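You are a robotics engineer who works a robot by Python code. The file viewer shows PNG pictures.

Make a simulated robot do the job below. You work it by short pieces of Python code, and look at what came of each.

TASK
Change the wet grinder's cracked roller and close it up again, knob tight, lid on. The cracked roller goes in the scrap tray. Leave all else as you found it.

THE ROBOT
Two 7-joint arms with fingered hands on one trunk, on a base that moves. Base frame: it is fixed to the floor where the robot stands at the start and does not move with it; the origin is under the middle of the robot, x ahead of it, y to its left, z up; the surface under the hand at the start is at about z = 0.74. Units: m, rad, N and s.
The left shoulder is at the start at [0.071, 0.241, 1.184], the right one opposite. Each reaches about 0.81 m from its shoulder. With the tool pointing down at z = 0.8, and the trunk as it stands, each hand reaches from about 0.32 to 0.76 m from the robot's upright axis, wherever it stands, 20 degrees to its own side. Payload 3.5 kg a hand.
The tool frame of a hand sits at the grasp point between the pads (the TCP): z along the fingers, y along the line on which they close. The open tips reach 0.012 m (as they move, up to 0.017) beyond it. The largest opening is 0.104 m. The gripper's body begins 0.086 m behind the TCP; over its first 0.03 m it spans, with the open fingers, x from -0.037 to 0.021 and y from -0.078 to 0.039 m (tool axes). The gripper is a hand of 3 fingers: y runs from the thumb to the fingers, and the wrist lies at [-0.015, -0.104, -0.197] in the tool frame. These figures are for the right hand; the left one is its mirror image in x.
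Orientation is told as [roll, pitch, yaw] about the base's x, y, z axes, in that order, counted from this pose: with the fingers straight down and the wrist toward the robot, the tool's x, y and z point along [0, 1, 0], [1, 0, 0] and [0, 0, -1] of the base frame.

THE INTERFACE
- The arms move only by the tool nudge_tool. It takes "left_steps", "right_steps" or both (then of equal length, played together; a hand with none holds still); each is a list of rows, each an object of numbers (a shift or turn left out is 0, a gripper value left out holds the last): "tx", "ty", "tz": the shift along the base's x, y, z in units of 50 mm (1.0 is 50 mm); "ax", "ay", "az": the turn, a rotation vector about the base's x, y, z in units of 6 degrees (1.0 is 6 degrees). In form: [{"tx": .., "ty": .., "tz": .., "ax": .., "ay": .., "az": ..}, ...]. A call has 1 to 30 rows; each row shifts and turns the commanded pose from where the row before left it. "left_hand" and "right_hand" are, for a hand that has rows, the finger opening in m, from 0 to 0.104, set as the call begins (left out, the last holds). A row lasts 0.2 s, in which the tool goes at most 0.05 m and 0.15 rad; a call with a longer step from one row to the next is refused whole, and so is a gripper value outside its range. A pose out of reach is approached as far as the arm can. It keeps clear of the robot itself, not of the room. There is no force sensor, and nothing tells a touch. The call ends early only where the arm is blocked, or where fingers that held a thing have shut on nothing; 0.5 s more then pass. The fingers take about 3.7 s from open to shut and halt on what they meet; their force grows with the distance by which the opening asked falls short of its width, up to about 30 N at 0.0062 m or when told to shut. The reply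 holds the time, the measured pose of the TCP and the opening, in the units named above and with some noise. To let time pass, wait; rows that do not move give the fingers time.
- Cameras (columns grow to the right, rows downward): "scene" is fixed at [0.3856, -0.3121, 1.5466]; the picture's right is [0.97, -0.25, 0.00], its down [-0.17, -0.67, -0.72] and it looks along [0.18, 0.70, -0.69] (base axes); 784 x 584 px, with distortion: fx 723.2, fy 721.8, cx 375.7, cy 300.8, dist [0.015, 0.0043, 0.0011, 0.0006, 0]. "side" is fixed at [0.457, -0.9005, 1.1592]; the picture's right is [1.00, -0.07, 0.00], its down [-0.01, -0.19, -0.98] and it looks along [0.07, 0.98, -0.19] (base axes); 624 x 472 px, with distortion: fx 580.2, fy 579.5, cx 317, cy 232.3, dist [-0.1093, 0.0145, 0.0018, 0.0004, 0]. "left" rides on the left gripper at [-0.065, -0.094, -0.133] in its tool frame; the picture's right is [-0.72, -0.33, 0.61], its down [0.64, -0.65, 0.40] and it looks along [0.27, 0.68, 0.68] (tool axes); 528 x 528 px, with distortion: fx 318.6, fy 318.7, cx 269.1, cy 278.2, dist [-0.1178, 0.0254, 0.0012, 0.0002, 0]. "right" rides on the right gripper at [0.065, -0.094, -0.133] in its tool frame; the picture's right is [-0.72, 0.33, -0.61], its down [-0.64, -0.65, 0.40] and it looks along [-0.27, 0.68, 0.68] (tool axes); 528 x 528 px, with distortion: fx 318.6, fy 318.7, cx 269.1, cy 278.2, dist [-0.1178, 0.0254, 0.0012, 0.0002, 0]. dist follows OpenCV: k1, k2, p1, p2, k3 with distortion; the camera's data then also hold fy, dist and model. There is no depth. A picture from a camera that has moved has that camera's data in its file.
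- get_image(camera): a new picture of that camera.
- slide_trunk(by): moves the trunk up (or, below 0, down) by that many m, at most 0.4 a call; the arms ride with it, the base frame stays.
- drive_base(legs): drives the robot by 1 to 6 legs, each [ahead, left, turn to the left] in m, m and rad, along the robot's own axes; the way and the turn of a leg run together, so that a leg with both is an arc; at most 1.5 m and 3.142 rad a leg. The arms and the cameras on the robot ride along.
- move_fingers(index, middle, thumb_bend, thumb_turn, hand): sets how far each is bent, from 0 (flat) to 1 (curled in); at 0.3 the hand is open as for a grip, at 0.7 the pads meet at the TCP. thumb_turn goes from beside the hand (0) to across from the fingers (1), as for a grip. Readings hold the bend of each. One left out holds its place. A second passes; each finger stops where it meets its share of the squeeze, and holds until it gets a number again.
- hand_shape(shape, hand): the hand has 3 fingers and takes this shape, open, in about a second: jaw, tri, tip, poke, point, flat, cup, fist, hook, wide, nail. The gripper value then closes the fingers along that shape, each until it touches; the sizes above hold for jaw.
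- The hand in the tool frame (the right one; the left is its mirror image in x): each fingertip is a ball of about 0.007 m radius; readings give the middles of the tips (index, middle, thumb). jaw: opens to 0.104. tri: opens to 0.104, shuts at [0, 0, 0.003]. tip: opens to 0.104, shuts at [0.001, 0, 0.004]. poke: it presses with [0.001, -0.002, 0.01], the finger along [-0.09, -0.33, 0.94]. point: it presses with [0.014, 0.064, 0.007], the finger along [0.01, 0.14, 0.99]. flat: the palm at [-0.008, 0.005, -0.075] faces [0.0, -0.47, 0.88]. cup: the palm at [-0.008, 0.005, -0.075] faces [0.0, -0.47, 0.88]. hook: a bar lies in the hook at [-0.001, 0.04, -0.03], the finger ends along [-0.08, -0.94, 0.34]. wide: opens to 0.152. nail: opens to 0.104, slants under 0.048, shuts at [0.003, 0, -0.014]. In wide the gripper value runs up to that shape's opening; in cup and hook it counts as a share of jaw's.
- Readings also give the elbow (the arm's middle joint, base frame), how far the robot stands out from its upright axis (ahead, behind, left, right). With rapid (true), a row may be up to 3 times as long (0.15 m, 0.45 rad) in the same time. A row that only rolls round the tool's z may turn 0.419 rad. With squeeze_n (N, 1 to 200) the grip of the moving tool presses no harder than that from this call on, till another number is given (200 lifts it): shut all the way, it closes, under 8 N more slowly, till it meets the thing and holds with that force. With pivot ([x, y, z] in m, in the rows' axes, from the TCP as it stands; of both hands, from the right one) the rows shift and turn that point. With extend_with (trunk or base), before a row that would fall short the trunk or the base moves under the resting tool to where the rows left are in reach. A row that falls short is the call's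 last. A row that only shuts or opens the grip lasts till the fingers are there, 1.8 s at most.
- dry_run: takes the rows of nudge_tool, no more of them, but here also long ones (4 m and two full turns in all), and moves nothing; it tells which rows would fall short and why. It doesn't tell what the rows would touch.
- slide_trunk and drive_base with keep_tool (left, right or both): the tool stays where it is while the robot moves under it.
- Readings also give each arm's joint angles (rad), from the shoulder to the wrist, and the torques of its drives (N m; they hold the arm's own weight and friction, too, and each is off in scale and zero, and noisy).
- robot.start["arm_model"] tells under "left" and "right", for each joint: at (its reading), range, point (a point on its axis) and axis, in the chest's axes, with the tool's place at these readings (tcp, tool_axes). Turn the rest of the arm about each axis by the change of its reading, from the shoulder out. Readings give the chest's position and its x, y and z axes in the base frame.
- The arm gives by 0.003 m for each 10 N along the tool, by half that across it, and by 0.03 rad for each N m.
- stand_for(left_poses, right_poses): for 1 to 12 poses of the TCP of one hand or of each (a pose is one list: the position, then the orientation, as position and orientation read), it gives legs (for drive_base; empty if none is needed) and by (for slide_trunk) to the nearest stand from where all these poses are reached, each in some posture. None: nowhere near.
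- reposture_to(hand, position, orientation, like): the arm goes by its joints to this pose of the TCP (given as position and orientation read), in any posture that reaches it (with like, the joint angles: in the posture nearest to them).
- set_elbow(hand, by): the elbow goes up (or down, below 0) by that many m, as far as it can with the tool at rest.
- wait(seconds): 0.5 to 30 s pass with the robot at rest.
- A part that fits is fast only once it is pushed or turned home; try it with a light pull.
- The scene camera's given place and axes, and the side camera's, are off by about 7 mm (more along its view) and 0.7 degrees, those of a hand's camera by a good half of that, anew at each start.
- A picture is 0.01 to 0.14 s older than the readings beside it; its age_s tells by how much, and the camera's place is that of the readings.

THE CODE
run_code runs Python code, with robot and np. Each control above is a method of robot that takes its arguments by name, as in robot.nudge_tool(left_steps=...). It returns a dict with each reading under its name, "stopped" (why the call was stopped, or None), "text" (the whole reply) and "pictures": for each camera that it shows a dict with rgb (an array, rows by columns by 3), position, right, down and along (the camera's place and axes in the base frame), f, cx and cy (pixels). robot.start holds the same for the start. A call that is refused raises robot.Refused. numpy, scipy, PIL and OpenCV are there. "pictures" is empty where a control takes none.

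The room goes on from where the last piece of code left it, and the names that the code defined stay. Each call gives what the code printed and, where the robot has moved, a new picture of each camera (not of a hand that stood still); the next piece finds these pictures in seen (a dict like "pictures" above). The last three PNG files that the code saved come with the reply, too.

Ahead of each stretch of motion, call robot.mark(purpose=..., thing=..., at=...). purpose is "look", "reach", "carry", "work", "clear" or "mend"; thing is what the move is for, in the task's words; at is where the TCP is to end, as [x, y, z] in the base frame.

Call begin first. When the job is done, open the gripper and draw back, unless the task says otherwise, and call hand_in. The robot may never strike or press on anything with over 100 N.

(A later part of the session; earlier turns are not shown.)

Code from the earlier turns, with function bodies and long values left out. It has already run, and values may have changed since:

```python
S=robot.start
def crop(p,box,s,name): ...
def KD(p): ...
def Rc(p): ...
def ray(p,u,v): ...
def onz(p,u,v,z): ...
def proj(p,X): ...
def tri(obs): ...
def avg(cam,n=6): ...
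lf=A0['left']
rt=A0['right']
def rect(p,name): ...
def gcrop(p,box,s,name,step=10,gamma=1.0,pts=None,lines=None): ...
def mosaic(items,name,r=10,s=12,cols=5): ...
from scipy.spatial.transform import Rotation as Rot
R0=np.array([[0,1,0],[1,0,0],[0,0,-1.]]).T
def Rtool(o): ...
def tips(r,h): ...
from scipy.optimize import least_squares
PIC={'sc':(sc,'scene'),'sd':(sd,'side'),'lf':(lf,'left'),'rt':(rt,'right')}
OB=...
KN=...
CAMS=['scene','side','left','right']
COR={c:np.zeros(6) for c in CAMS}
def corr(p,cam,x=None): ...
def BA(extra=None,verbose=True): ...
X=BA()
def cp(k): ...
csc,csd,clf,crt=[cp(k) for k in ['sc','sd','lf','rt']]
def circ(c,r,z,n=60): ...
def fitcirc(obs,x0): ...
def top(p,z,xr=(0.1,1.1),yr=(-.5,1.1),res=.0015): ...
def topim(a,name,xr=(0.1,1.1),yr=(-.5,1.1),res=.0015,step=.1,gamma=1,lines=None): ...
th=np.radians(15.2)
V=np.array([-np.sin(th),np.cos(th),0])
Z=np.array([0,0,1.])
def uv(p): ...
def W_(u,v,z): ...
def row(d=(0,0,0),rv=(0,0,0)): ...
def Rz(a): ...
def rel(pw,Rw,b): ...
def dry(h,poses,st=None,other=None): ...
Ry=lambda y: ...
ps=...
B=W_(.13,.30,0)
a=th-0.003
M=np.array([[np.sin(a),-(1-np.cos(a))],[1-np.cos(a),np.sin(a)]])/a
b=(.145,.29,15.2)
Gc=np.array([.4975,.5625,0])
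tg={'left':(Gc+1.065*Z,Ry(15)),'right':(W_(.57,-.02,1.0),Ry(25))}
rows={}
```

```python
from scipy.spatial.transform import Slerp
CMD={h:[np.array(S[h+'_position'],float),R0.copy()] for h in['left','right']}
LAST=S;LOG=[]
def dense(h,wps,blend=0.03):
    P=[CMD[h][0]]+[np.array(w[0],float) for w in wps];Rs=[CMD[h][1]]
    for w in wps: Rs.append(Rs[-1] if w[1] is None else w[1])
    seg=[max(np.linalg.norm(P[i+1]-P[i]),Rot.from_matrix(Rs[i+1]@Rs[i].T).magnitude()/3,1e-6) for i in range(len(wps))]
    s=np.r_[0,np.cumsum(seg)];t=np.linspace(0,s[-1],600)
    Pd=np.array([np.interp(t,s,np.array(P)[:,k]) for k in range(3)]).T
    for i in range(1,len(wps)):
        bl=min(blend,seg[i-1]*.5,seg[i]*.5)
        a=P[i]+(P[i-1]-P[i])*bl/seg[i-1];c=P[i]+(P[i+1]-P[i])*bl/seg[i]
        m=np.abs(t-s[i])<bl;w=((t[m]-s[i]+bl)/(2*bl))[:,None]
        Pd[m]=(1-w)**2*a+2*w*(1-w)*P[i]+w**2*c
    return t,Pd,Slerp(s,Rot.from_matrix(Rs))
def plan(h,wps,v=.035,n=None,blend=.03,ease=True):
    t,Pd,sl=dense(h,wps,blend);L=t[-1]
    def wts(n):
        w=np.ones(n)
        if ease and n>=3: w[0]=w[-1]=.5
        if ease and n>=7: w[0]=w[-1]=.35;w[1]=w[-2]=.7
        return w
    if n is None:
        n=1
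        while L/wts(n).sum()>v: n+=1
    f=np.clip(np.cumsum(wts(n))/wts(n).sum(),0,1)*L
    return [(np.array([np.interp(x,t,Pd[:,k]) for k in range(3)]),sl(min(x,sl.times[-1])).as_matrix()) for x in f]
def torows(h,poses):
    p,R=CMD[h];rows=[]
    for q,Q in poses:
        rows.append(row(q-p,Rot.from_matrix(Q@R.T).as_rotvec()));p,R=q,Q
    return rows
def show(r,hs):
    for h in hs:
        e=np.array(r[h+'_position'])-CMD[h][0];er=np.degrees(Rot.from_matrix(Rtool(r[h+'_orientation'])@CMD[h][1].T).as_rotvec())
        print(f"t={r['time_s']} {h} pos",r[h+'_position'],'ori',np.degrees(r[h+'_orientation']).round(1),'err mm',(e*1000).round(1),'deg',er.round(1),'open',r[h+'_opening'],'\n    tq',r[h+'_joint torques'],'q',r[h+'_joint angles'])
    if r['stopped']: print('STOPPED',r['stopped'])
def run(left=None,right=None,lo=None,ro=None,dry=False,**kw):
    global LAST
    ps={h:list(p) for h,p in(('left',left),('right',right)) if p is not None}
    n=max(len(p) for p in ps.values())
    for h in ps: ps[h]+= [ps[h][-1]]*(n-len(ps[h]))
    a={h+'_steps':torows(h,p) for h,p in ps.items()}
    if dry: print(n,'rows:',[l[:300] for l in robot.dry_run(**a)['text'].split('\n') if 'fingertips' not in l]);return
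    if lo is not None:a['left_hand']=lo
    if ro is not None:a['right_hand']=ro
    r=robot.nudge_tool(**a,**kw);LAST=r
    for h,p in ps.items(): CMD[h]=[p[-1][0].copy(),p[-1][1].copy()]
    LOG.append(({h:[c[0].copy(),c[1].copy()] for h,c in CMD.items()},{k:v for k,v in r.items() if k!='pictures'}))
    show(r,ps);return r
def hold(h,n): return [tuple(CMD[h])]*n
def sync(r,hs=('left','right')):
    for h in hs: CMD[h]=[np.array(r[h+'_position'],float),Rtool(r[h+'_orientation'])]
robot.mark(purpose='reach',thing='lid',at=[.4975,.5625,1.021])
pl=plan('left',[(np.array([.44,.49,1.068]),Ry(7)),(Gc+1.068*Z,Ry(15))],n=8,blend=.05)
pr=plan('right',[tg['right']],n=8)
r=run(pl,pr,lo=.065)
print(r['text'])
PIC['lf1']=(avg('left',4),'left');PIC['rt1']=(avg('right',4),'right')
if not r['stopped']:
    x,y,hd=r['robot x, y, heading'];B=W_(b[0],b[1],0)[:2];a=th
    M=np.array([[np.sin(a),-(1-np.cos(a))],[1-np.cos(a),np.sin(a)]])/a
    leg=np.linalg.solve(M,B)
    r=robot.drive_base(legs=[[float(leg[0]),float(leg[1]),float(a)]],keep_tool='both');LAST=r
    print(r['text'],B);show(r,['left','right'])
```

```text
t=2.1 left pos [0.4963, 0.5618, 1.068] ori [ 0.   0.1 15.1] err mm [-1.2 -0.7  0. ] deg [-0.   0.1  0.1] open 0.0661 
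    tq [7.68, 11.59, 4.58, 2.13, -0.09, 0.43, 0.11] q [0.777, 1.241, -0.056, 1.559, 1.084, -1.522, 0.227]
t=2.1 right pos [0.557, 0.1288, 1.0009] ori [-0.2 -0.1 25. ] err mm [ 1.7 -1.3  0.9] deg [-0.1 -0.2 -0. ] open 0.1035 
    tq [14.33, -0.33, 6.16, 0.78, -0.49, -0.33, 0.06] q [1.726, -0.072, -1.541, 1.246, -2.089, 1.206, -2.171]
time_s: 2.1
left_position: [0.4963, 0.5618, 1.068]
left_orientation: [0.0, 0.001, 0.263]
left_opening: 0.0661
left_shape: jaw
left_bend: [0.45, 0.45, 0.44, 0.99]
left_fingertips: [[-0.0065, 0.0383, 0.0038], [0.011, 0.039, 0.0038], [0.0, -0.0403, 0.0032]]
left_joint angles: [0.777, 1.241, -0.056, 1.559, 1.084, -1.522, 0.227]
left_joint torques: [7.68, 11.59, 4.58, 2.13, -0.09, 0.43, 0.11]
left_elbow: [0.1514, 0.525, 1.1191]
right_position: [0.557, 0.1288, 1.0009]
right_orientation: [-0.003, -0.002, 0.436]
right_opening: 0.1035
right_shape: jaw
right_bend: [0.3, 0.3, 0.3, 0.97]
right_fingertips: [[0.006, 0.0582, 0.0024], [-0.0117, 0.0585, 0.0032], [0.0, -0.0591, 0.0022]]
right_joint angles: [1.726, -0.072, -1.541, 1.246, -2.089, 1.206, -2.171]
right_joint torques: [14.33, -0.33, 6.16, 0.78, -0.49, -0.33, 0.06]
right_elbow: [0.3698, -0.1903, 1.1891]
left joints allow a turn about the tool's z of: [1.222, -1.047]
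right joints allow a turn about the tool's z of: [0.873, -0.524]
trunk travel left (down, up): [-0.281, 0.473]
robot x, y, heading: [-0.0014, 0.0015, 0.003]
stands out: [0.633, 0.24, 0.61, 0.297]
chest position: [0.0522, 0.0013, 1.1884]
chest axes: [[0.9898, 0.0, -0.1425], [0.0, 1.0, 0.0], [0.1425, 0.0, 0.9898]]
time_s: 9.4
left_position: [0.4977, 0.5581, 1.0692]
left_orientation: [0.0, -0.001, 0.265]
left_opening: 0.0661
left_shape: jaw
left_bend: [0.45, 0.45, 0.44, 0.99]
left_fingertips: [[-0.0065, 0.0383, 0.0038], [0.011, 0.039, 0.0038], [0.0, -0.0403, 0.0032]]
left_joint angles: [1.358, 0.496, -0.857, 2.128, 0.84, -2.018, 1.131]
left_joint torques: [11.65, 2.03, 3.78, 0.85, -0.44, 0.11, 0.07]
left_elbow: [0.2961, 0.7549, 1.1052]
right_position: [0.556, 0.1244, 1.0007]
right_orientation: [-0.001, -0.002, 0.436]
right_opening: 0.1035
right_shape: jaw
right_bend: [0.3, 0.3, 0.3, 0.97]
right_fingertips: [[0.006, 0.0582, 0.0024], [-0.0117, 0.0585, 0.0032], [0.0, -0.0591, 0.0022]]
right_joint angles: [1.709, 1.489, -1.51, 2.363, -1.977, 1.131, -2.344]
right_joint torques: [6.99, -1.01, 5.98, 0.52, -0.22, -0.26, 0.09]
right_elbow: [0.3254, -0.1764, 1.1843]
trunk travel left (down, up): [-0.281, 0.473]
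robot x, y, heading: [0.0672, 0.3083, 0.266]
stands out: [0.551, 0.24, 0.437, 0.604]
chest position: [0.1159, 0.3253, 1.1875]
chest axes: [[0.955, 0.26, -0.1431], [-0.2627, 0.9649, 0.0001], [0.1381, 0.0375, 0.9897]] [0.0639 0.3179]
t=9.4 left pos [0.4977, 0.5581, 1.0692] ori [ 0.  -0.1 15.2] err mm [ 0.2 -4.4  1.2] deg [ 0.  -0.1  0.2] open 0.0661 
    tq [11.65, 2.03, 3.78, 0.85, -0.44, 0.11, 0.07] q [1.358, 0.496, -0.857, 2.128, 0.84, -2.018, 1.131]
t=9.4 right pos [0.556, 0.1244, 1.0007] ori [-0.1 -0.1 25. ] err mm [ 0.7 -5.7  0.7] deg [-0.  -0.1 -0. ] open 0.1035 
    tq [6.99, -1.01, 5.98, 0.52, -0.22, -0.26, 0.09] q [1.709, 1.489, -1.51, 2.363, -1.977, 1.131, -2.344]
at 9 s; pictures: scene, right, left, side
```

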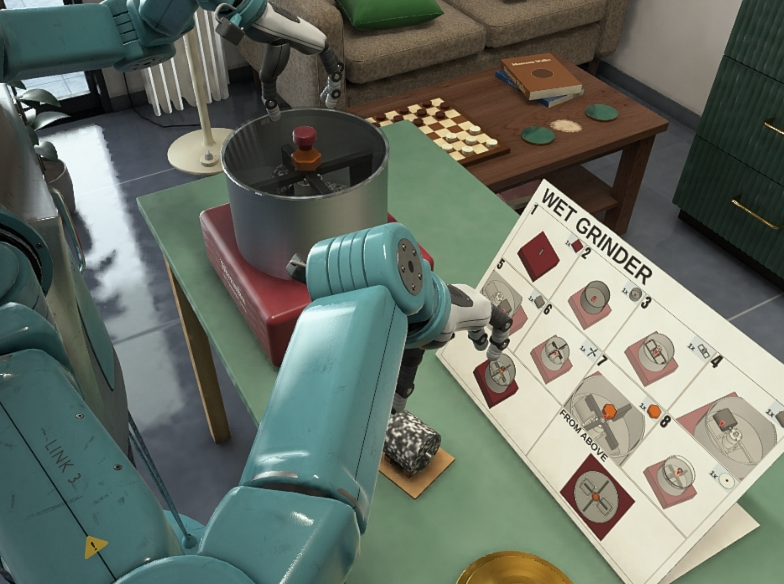

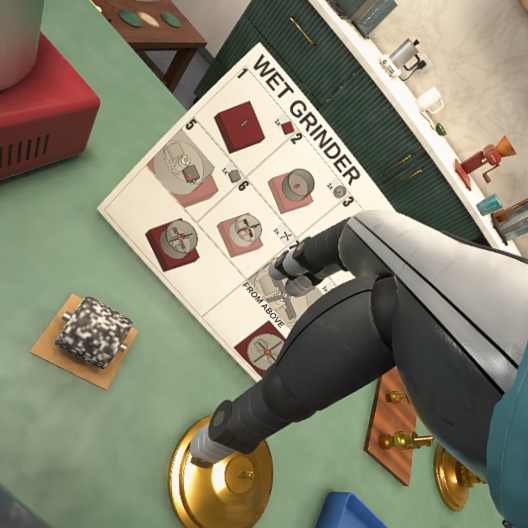

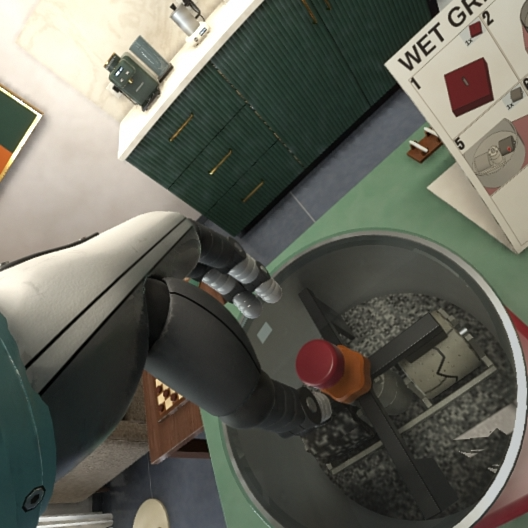

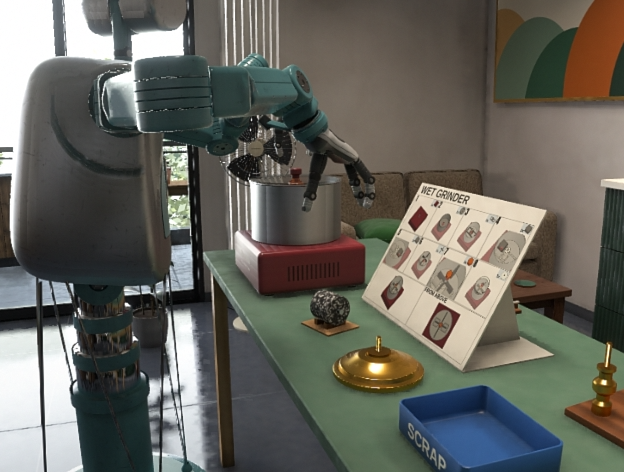

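```python
sync(LAST);CMD['left'][1]=Ry(15.1);CMD['right'][1]=Ry(25)
PIC['lf2']=(avg('left',6),'left');PIC['rt2']=(avg('right',4),'right');sc2=avg('scene',4)
gcrop(PIC['lf2'][0],(200,215,528,528),4,'a.png',gamma=.6)
gcrop(sc2,(240,60,380,210),7,'b.png',gamma=.6,pts=proj(corr(sc2,'scene'),tips(LAST,'left')))
it=[]
for k in ['lf1','lf2','rt1','rt2']:
    for n in X:
        u,v=proj(cp(k),X[n])[0]
        if 3<u<525 and 3<v<525 and n not in('foot','TR','BR'): it.append((n+' '+k,PIC[k][0],u,v))
mosaic(it,'c.png',cols=6)
```

```text
at 9 s; pictures: a.png, b.png, c.png
```

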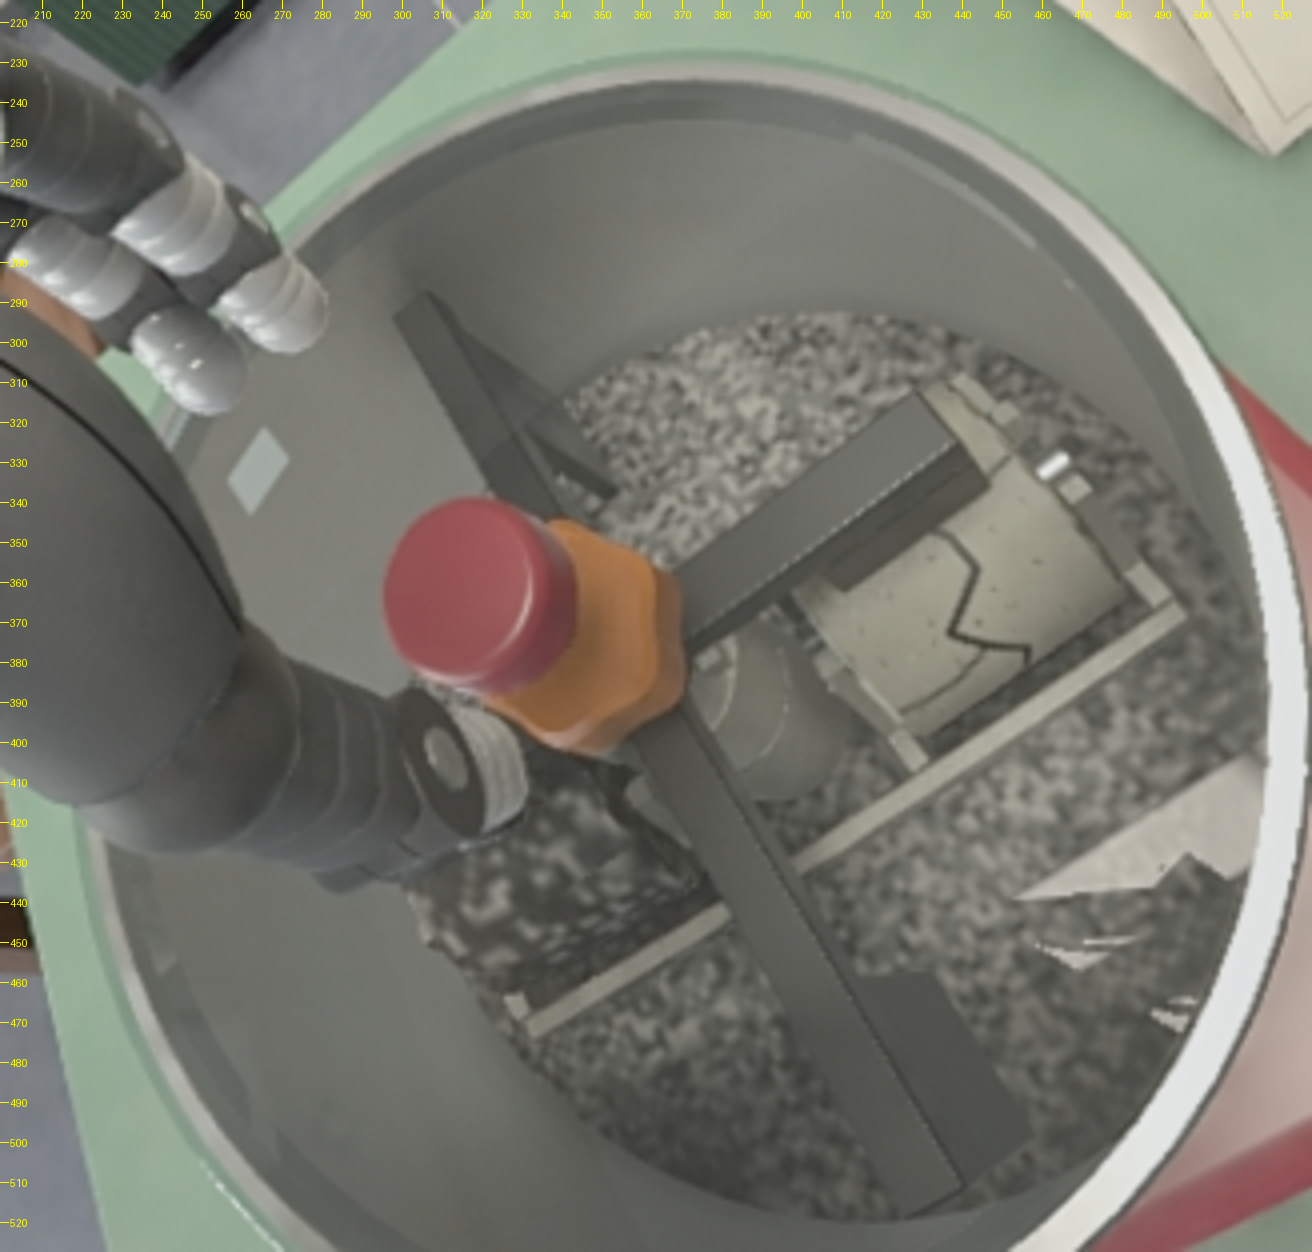

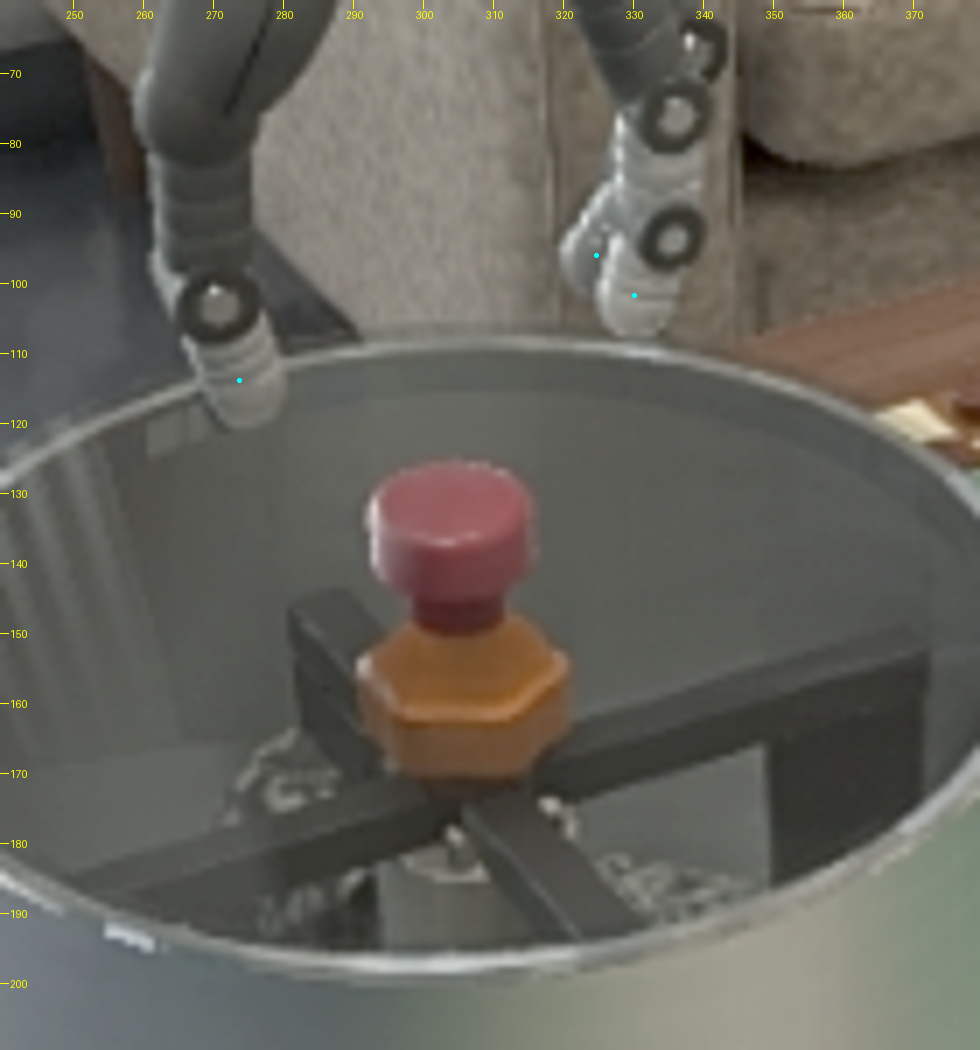

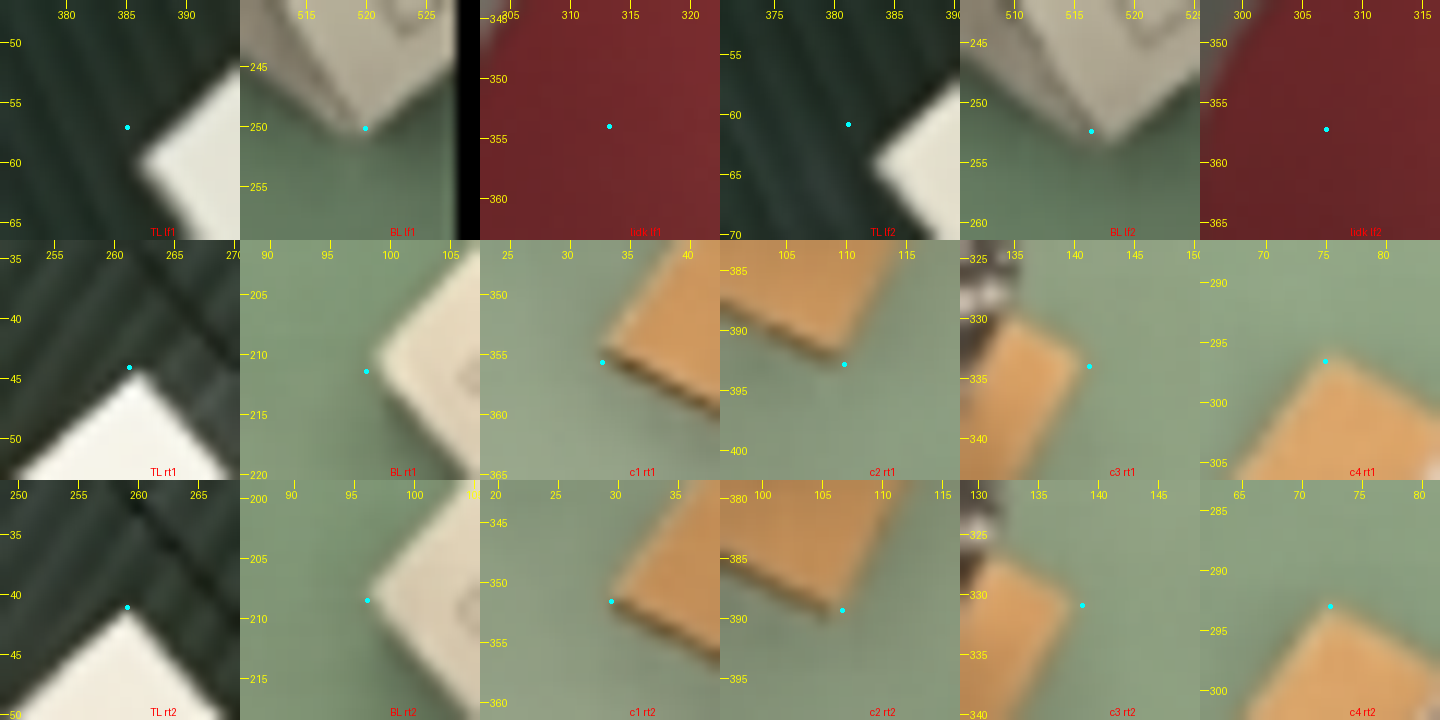

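```python
MOUNT={}
Rm=np.array([[-0.719,-0.327,0.6131],[0.6415,-0.6518,0.4046],[0.2674,0.6842,0.6785]]);u_,_,v_=np.linalg.svd(Rm);Rm=u_@v_
MOUNT['left']=(np.array([-.065,-.094,-.133]),Rm)
Rr=Rm*np.array([-1,1,1]);Rr[0]*=-1
MOUNT['right']=(np.array([.065,-.094,-.133]),Rr)
def toolcam(h,p,c=True):
    q=dict(p);q['position']=MOUNT[h][0];q['right'],q['down'],q['along']=MOUNT[h][1]
    return corr(q,h) if c else q
def toolpose(p,h):
    R=Rc(p).T@MOUNT[h][1];return np.array(p['position'])-R@MOUNT[h][0],R
print(toolpose(PIC['lf2'][0],'left')[0],toolpose(seen['left'],'left')[0],LAST['left_position'])
print(proj(toolcam('left',lf),LAST['left_fingertips']))
TK=[('left',LAST['left_fingertips'][0],(270.5,292),2.5),('left',LAST['left_fingertips'][1],(251.5,308),2.5),('right',S['right_fingertips'][1],(295.5,286.5),2.5),('right',S['right_fingertips'][0],(277,270.5),2.5),('left',S['left_fingertips'][1],(243,288),2.5),('left',S['left_fingertips'][0],(260.5,272),2.5)]
T=tips(LAST,'left');KN+=[('sc',T[0],(330,102),1.2),('sc',T[1],(324.5,96),1.2),('sc',T[2],(274.5,115),1.2)]
OB['TL'].update(lf1=(385.7,60.1),lf2=(382.9,64.3),rt1=(262,44.2),rt2=(259.1,41))
OB['BL'].update(lf1=(520,251.2,.8),lf2=(517.8,253.8,.8),rt1=(98.5,210.3),rt2=(96.2,207.9))
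OB['c1'].update(rt1=(32.4,354.4),rt2=(29.3,351.3));OB['c2'].update(rt1=(109.3,392.1),rt2=(106,389));OB['c3'].update(rt1=(140.5,333.5),rt2=(137.9,330.6));OB['c4'].update(rt1=(75.3,295.6),rt2=(72.4,292.7))
OB['lidk'].update(lf2=(315,362,1),sc=(304,131.3))
OB['wFL']=dict(sc=(369.5,148.5,.8),lf2=(297.8,294));OB['wFR']=dict(sc=(372.3,152.3,.8),lf2=(306.8,287))
PC={}
def cp(k):
    q=corr(*PIC[k])
    return corr(q,None,PC[k]) if k in PC else q
def BA(extra=None,verbose=True,only=None):
    names=list(OB);hp=[k for k,(p,c) in PIC.items() if c in('left','right') and any(k in o for o in OB.values())]
    X0=[tri([(cp(c),*uv[:2]) for c,uv in OB[n].items()])[0] for n in names]
    x0=np.concatenate([np.concatenate([COR[c] for c in CAMS]),np.concatenate([PC.get(k,np.zeros(6)) for k in hp]),np.ravel(X0)]);o=24+6*len(hp)
    def f(x,show=False):
        cs={c:x[6*i:6*i+6] for i,c in enumerate(CAMS)};X=dict(zip(names,x[o:].reshape(-1,3)))
        ps={k:corr(p,c,cs[c]) for k,(p,c) in PIC.items() if k in hp or c in('scene','side')}
        r=[]
        for i,k in enumerate(hp):
            y=x[24+6*i:30+6*i];ps[k]=corr(ps[k],None,y);r+=list(y/np.array([.0007]*3+[.0015]*3))
        for c in CAMS:
            k=1 if c in('scene','side') else .55
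            r+=list(cs[c]/(k*np.array([.004,.004,.007,.008,.008,.008])))
        for n in names:
            for c,uv in OB[n].items():
                e=proj(ps[c],X[n])[0]-uv[:2]; r+=list(e/(uv[2] if len(uv)>2 else .5))
                if show and np.abs(e).max()>1: print(n,c,e)
        for c,Xk,uv,s in KN:
            e=proj(ps[c],Xk)[0]-uv; r+=list(e/s)
            if show and np.abs(e).max()>s: print('kn',c,e)
        tc={h:corr(toolcam(h,lf,False),h,cs[h]) for h in('left','right')}
        for h,Xk,uv,s in TK:
            e=proj(tc[h],Xk)[0]-uv; r+=list(e/s)
            if show and np.abs(e).max()>s: print('tk',h,e)
        r+=[(X['c1'][2]-X[k][2])/.0005 for k in ['c2','c3','c4']]+[(X['BL'][2]-X['BR'][2])/.0005,(X['TL'][2]-X['TR'][2])/.0005,(X['foot'][2]-X['c1'][2])/.002,(X['BL'][2]-X['c1'][2])/.003]
        if extra: r+=list(extra(X,ps))
        return np.array(r)
    s=least_squares(f,x0,x_scale=0.01,max_nfev=12); f(s.x,verbose)
    for i,c in enumerate(CAMS): COR[c]=s.x[6*i:6*i+6]
    for i,k in enumerate(hp): PC[k]=s.x[24+6*i:30+6*i]
    X=dict(zip(names,s.x[o:].reshape(-1,3)))
    sg=np.sqrt(np.diag(np.linalg.inv(s.jac.T@s.jac)))[o:].reshape(-1,3)
    if verbose:
        print(COR,s.cost)
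        for n,g in zip(names,sg):
            if only is None or n in only: print(n,X[n],g)
    return X
X=BA()
l2=cp('lf2');csc=cp('sc');csd=cp('sd')
print('inner rim',fitcirc([(l2,[(375,234.5),(310,250.5),(440,247),(480,284),(505,330),(517,390),(510,440),(490,484),(455,524),(227,435),(245,480),(275,515)]),(csc,[(300,195.3),(350,189),(262,191),(310,109.5),(350,115),(260,118.5),(385.5,148),(224,155)])],[.497,.56,.996,.112]))
for z in [.958]:
    a=[onz(l2,*q,z) for q in [(297.8,294),(306.8,287),(440.5,511),(425,519),(428.3,312),(438,325)]]
    print(np.array(a),np.array([uv(q) for q in a]))
```

```text
[0.4956 0.5578 1.0679] [0.4956 0.5578 1.0679] [0.4977, 0.5581, 1.0692]
[[266.8747 289.1411]
 [247.2954 305.3754]
 [309.2162 407.4548]]
{'scene': array([-0.0032,  0.0007,  0.0059, -0.0014,  0.0044,  0.0018]), 'side': array([-0.0009, -0.0001, -0.0002,  0.0059,  0.0061, -0.0059]), 'left': array([-0.003 , -0.0023, -0.0046, -0.0007, -0.0026, -0.0015]), 'right': array([ 0.0022, -0.0008, -0.0039, -0.001 , -0.0021,  0.0019])} 16.462479021648512
TL [0.7851 0.4078 1.0047] [0.0013 0.0011 0.0011]
BL [0.6396 0.3676 0.7445] [0.0012 0.0011 0.0016]
TR [0.895  0.0018 1.0048] [0.0021 0.0017 0.0012]
BR [ 0.7498 -0.0375  0.7445] [0.0017 0.0016 0.0017]
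c1 [0.4948 0.2202 0.7436] [0.001  0.0009 0.0015]
c2 [0.5441 0.1456 0.7437] [0.0011 0.001  0.0016]
c3 [0.6105 0.1888 0.7436] [0.0012 0.001  0.0016]
c4 [0.5617 0.2641 0.7436] [0.0011 0.001  0.0016]
foot [0.9356 0.0122 0.7434] [0.0024 0.0018 0.002 ]
lidk [0.4974 0.5617 1.026 ] [0.0009 0.0016 0.0014]
wFL [0.5966 0.5948 0.9638] [0.0015 0.0018 0.0021]
wFR [0.5981 0.5827 0.9648] [0.0015 0.0017 0.002 ]
inner rim (array([0.4983, 0.5607, 0.9987, 0.1107]), array([1.2412, 0.7766, 3.0009, 0.254 , 1.6328, 0.5904, 0.4032, 0.3195,
       0.841 , 1.347 , 0.5323, 1.4648, 0.7412, 1.9364, 0.2962, 0.1856,
       0.0844, 0.3021, 0.1343, 1.285 ]))
[[0.6005 0.5977 0.958 ]
 [0.603  0.5858 0.958 ]
 [0.3994 0.5314 0.958 ]
 [0.3964 0.5425 0.958 ]
 [0.527  0.4897 0.958 ]
 [0.5143 0.4873 0.958 ]] [[0.7362 0.4194]
 [0.7355 0.4072]
 [0.5247 0.4081]
 [0.5248 0.4196]
 [0.6369 0.3344]
 [0.6241 0.3354]]
at 9 s; pictures: none, as the robot has not moved
```

```python
print(toolpose(PIC['lf1'][0],'left')[0]-toolpose(lf,'left')[0],Gc+1.068*Z-S['left_position'])
print(toolpose(PIC['rt1'][0],'right')[0]-toolpose(rt,'right')[0],tg['right'][0]-S['right_position'])
for h,k in(('left','lf2'),('right','rt2')):
    CMD[h][0]=(toolpose(PIC[k][0],h)[0]+np.array(LAST[h+'_position']))/2
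Gc=np.array([.4976,.5614,0])
def camchk(r,h):
    if h in r['pictures']:
        p,R=toolpose(r['pictures'][h],h);print('   cam-derived',p,'err mm',((p-CMD[h][0])*1000).round(1),np.degrees(Rot.from_matrix(R@CMD[h][1].T).as_rotvec()).round(2))
LIDG=Gc-.0012*V+1.0215*Z
r=run(plan('left',[(LIDG+.025*Z,Ry(15.2)),(LIDG,None)],n=4));camchk(r,'left')
PIC['lf3']=(r['pictures']['left'],'left')
r=run(hold('left',5),lo=0.0,squeeze_n=22);camchk(r,'left');print(r['left_fingertips'])
gcrop(r['pictures']['left'],(200,250,400,450),5,'a.png',gamma=.6)
gcrop(r['pictures']['scene'],(260,80,360,180),9,'b.png',gamma=.6)
```

```text
[0.0986 0.1358 0.0303] [0.0996 0.1366 0.0325]
[ 0.1121  0.08   -0.0784] [ 0.1111  0.0809 -0.0796]
t=10.7 left pos [0.4989, 0.5609, 1.0212] ori [ 0.  -0.1 15.2] err mm [ 1.   0.7 -0.3] deg [ 0.  -0.1 -0. ] open 0.0661 
    tq [11.25, 2.23, 4.82, 0.82, -0.48, 0.09, 0.01] q [1.4, 0.618, -1.084, 2.157, 0.85, -1.815, 1.248]
Traceback (most recent call last):
  File "code16", line 12, in <module>
    PIC['lf3']=(r['pictures']['left'],'left')
                ~~~~~~~~~~~~~^^^^^^^^
KeyError: 'left'
at 11 s; pictures: scene, left, side
```

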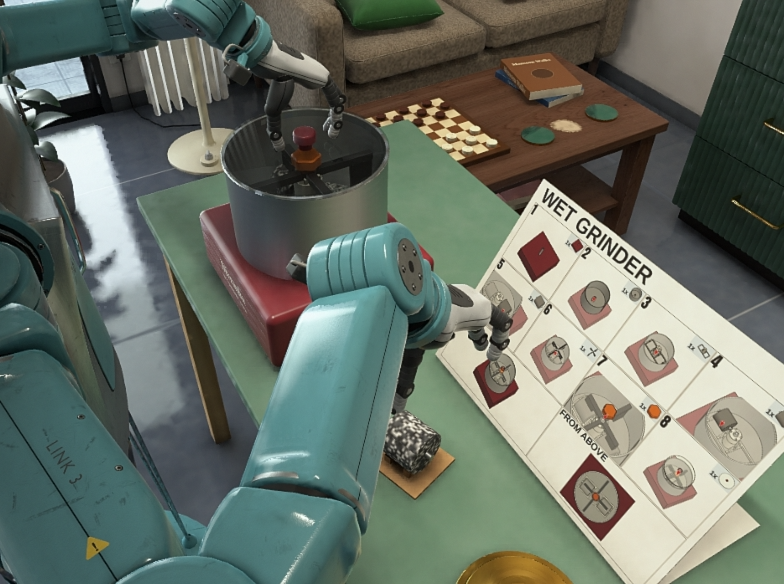

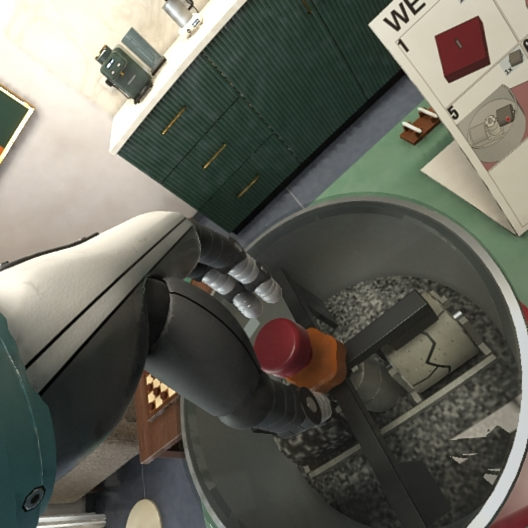

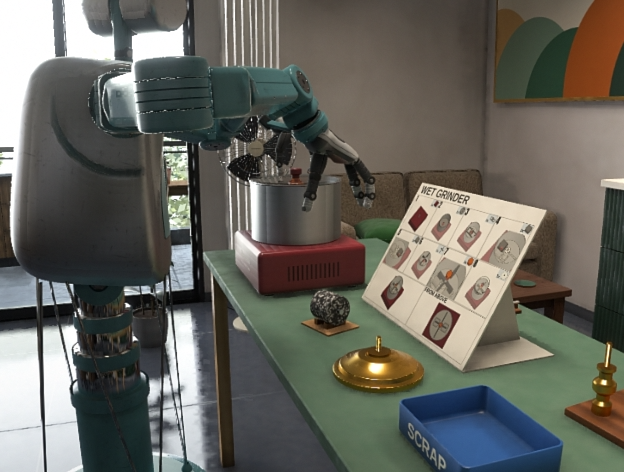

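```python
def snap(h,key=None,n=3):
    p=avg(h,n)
    if key: PIC[key]=(p,h)
    if h in CMD:
        t,R=toolpose(p,h);print('   cam-derived',t,'err mm',((t-CMD[h][0])*1000).round(1),np.degrees(Rot.from_matrix(R@CMD[h][1].T).as_rotvec()).round(2))
    return p
p=snap('left','lf3',6);l3=cp('lf3')
gcrop(p,(200,190,528,528),4,'a.png',gamma=.6,lines=[proj(l3,circ(Gc,.0155,1.026)),proj(l3,circ(Gc,.1107,.9987))])
```

```text
cam-derived [0.4977 0.5605 1.02  ] err mm [-0.2  0.3 -1.5] [ 0.09  0.02 -0.05]
at 11 s; pictures: a.png
```

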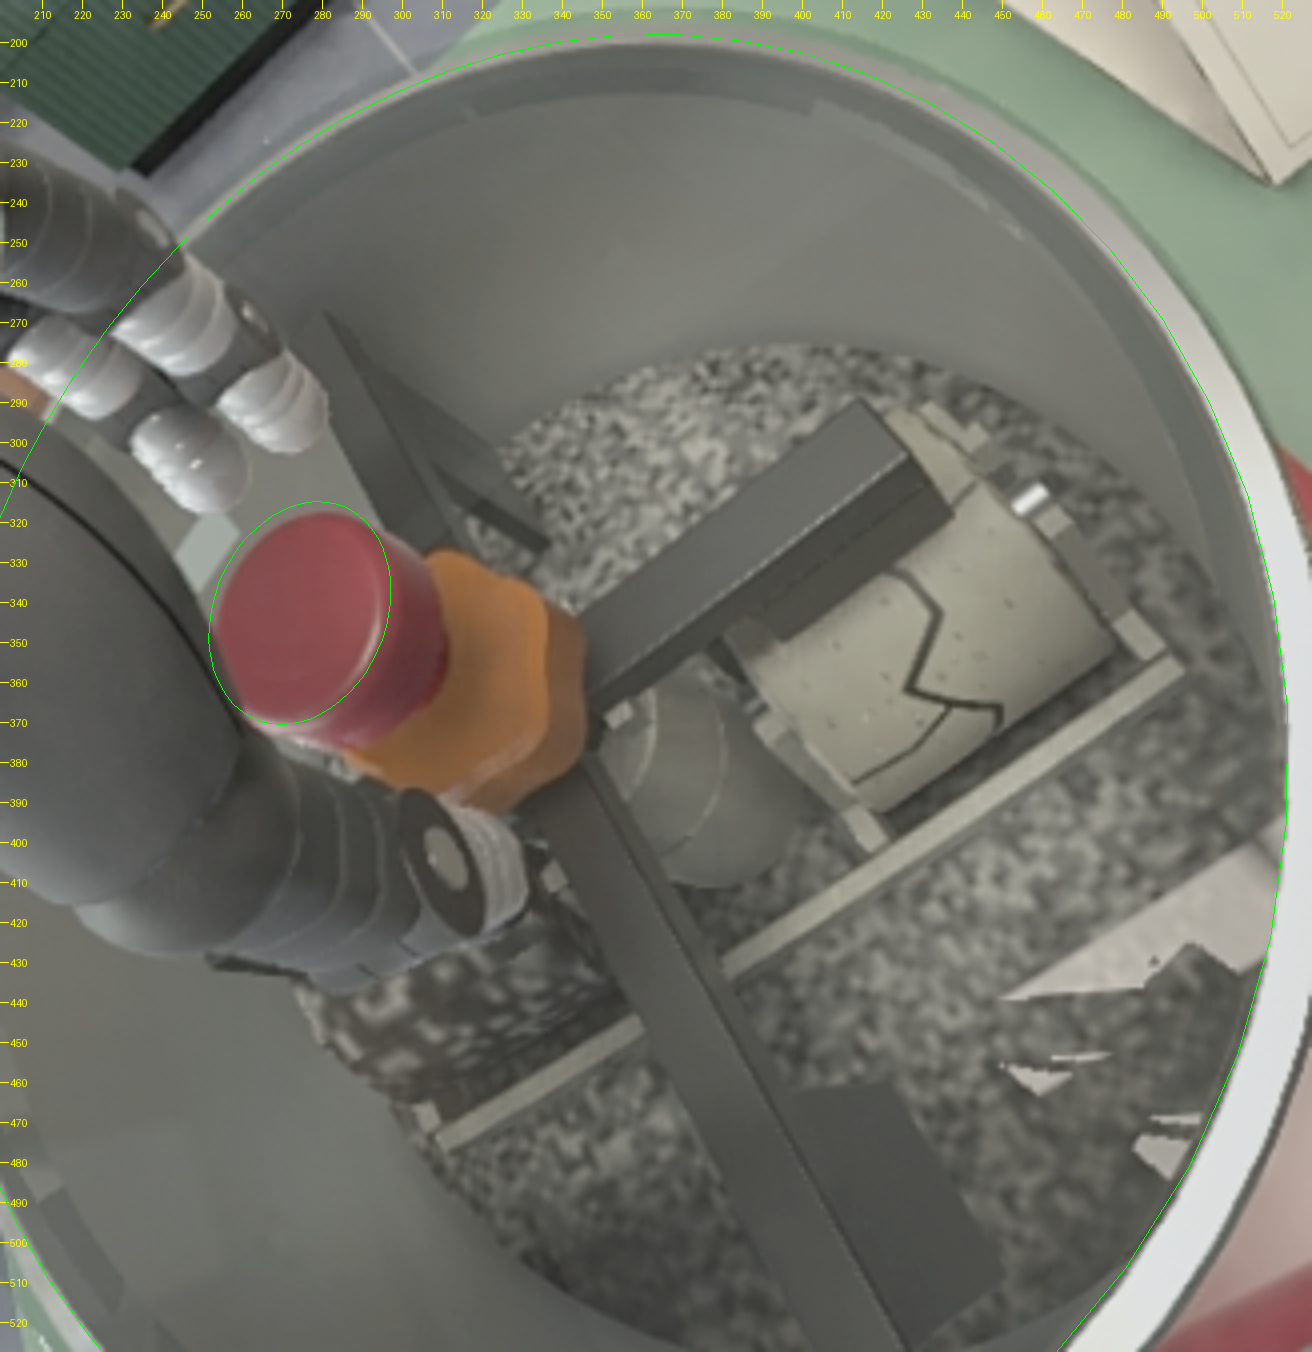

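```python
r=run(hold('left',3),lo=0.0,squeeze_n=22);print(r['left_fingertips'])
p=snap('left','lf4');s_=snap('scene')
gcrop(p,(200,190,528,528),3,'a.png',gamma=.6)
gcrop(s_,(260,80,360,180),8,'b.png',gamma=.6)
```

```text
t=13.1 left pos [0.4987, 0.5608, 1.0212] ori [ 0.   0.1 15.2] err mm [ 0.8  0.6 -0.3] deg [-0.   0.1 -0. ] open 0.0201 
    tq [12.31, 1.6, 4.83, 0.73, -0.52, -0.11, 0.06] q [1.398, 0.616, -1.084, 2.157, 0.85, -1.817, 1.25]
[[-0.0066, 0.0162, 0.0034], [0.0117, 0.0159, 0.0042], [0.0001, -0.0221, 0.0028]]
   cam-derived [0.4976 0.5604 1.0198] err mm [-0.3  0.2 -1.7] [0.06 0.04 0.01]
at 13 s; pictures: scene, left, side, a.png, b.png
```

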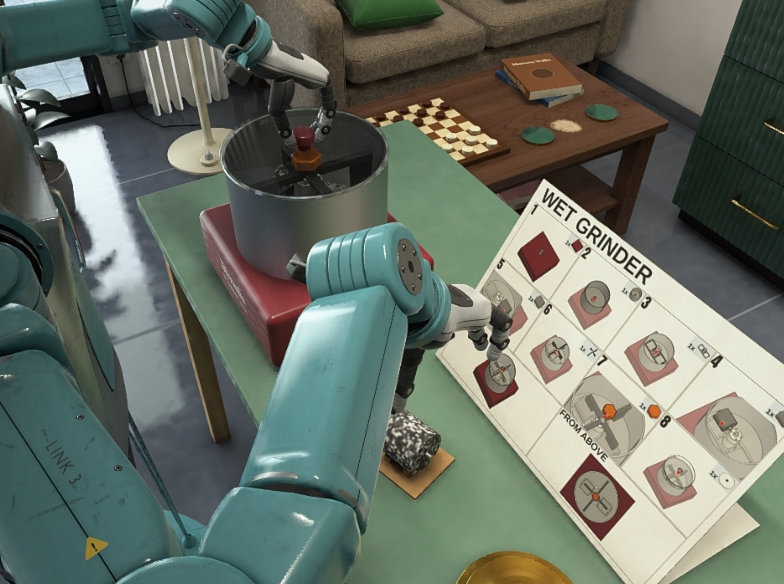

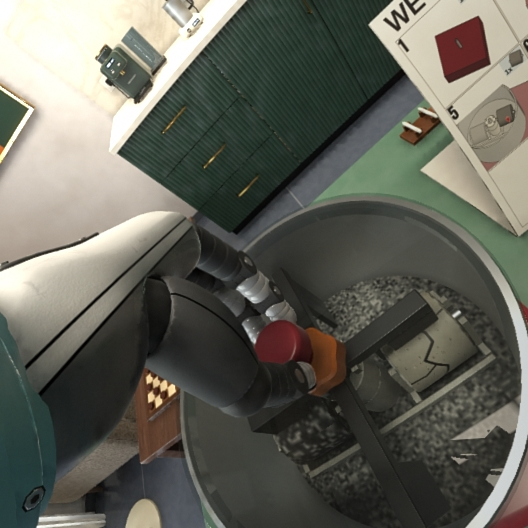

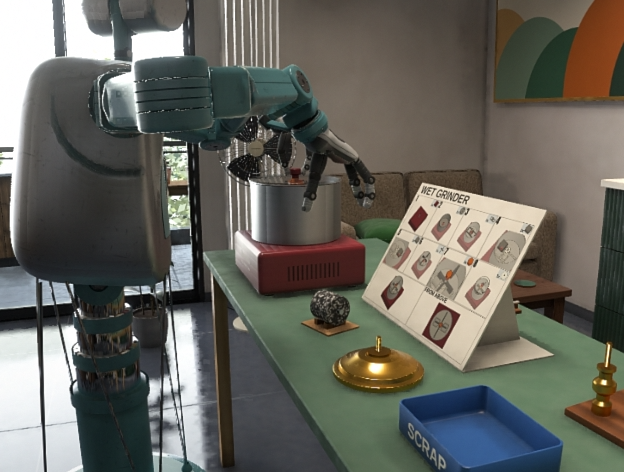

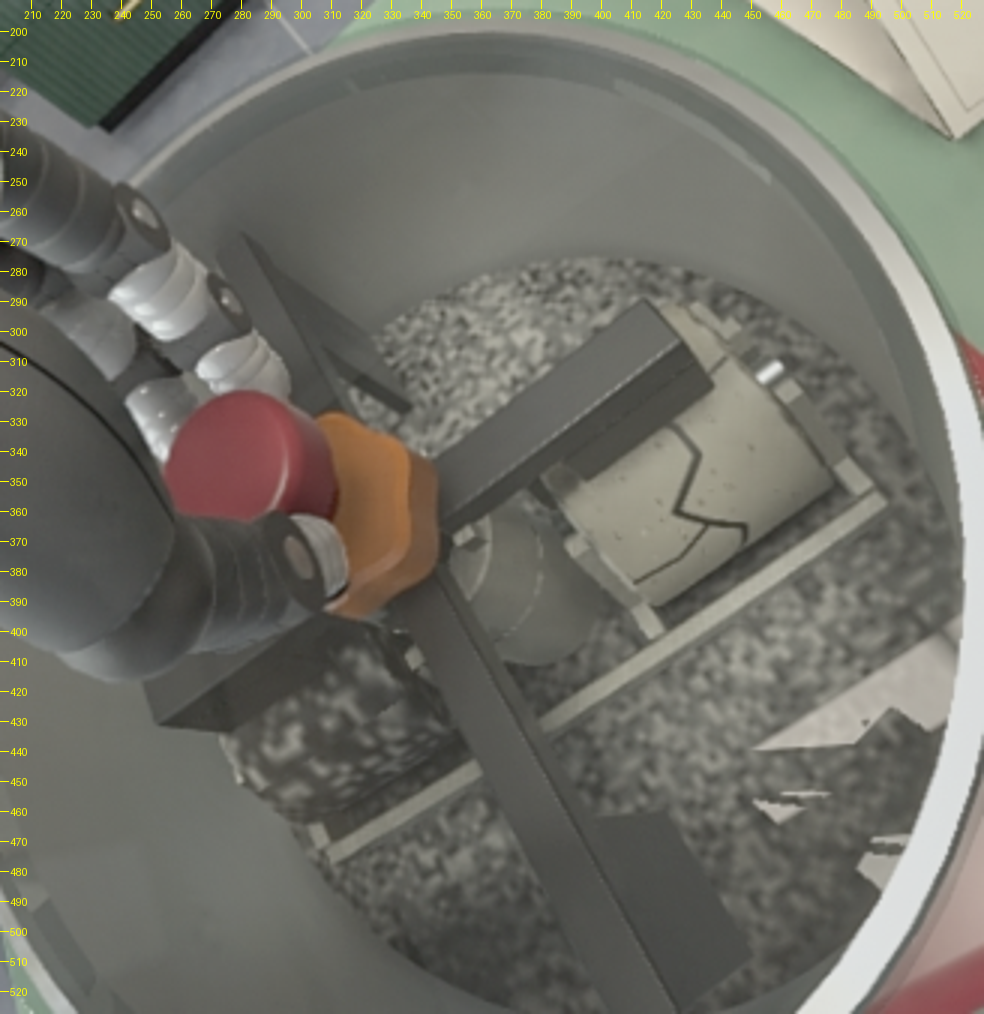

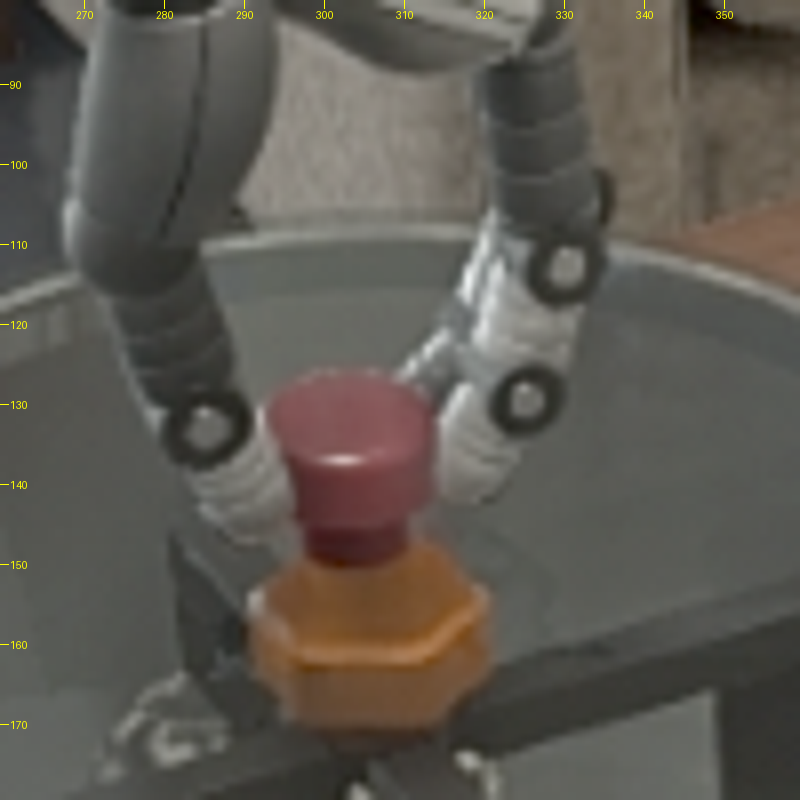

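```python
LIDP=W_(.60,.695,.775)
robot.mark(purpose='carry',thing='lid',at=LIDP.tolist())
p0=CMD['left'][0];R=CMD['left'][1]
ps=[(p0+z*Z,R) for z in(.004,.011,.022)]
sv=CMD['left'];CMD['left']=list(ps[-1]);ps+=plan('left',[(p0+.045*Z,R),(W_(.60,.695,1.06),R)],v=.035,blend=.02);CMD['left']=sv
run(ps,dry=True)
r=run(ps);print(r['left_fingertips'])
p=snap('left','lf5');s_=snap('scene');d_=snap('side')
gcrop(s_,(150,20,400,220),4,'b.png',gamma=.7)
l5=cp('lf5')
gcrop(p,(0,0,528,528),2,'a.png',step=20,gamma=.7,lines=[proj(l5,circ(LIDP,.118,.741))])
gcrop(d_,(210,130,350,200),8,'c.png',gamma=.7)
```

```text
14 rows: ['every row is in reach']
t=16.3 left pos [0.3974, 0.8284, 1.0609] ori [ 0.   0.1 15.2] err mm [0.6 0.4 0.9] deg [-0.   0.1 -0. ] open 0.0197 
    tq [7.16, 4.69, 6.02, -0.17, -0.29, 0.35, 0.16] q [1.323, 1.545, -0.915, 2.077, 1.361, -1.251, 0.557]
[[-0.0064, 0.0164, 0.0032], [0.0118, 0.0161, 0.0034], [-0.0002, -0.022, 0.0027]]
   cam-derived [0.397  0.8301 1.0601] err mm [0.2 2.1 0.1] [ 0.02 -0.03 -0.02]
at 16 s; pictures: scene, left, side, b.png, a.png, c.png
```

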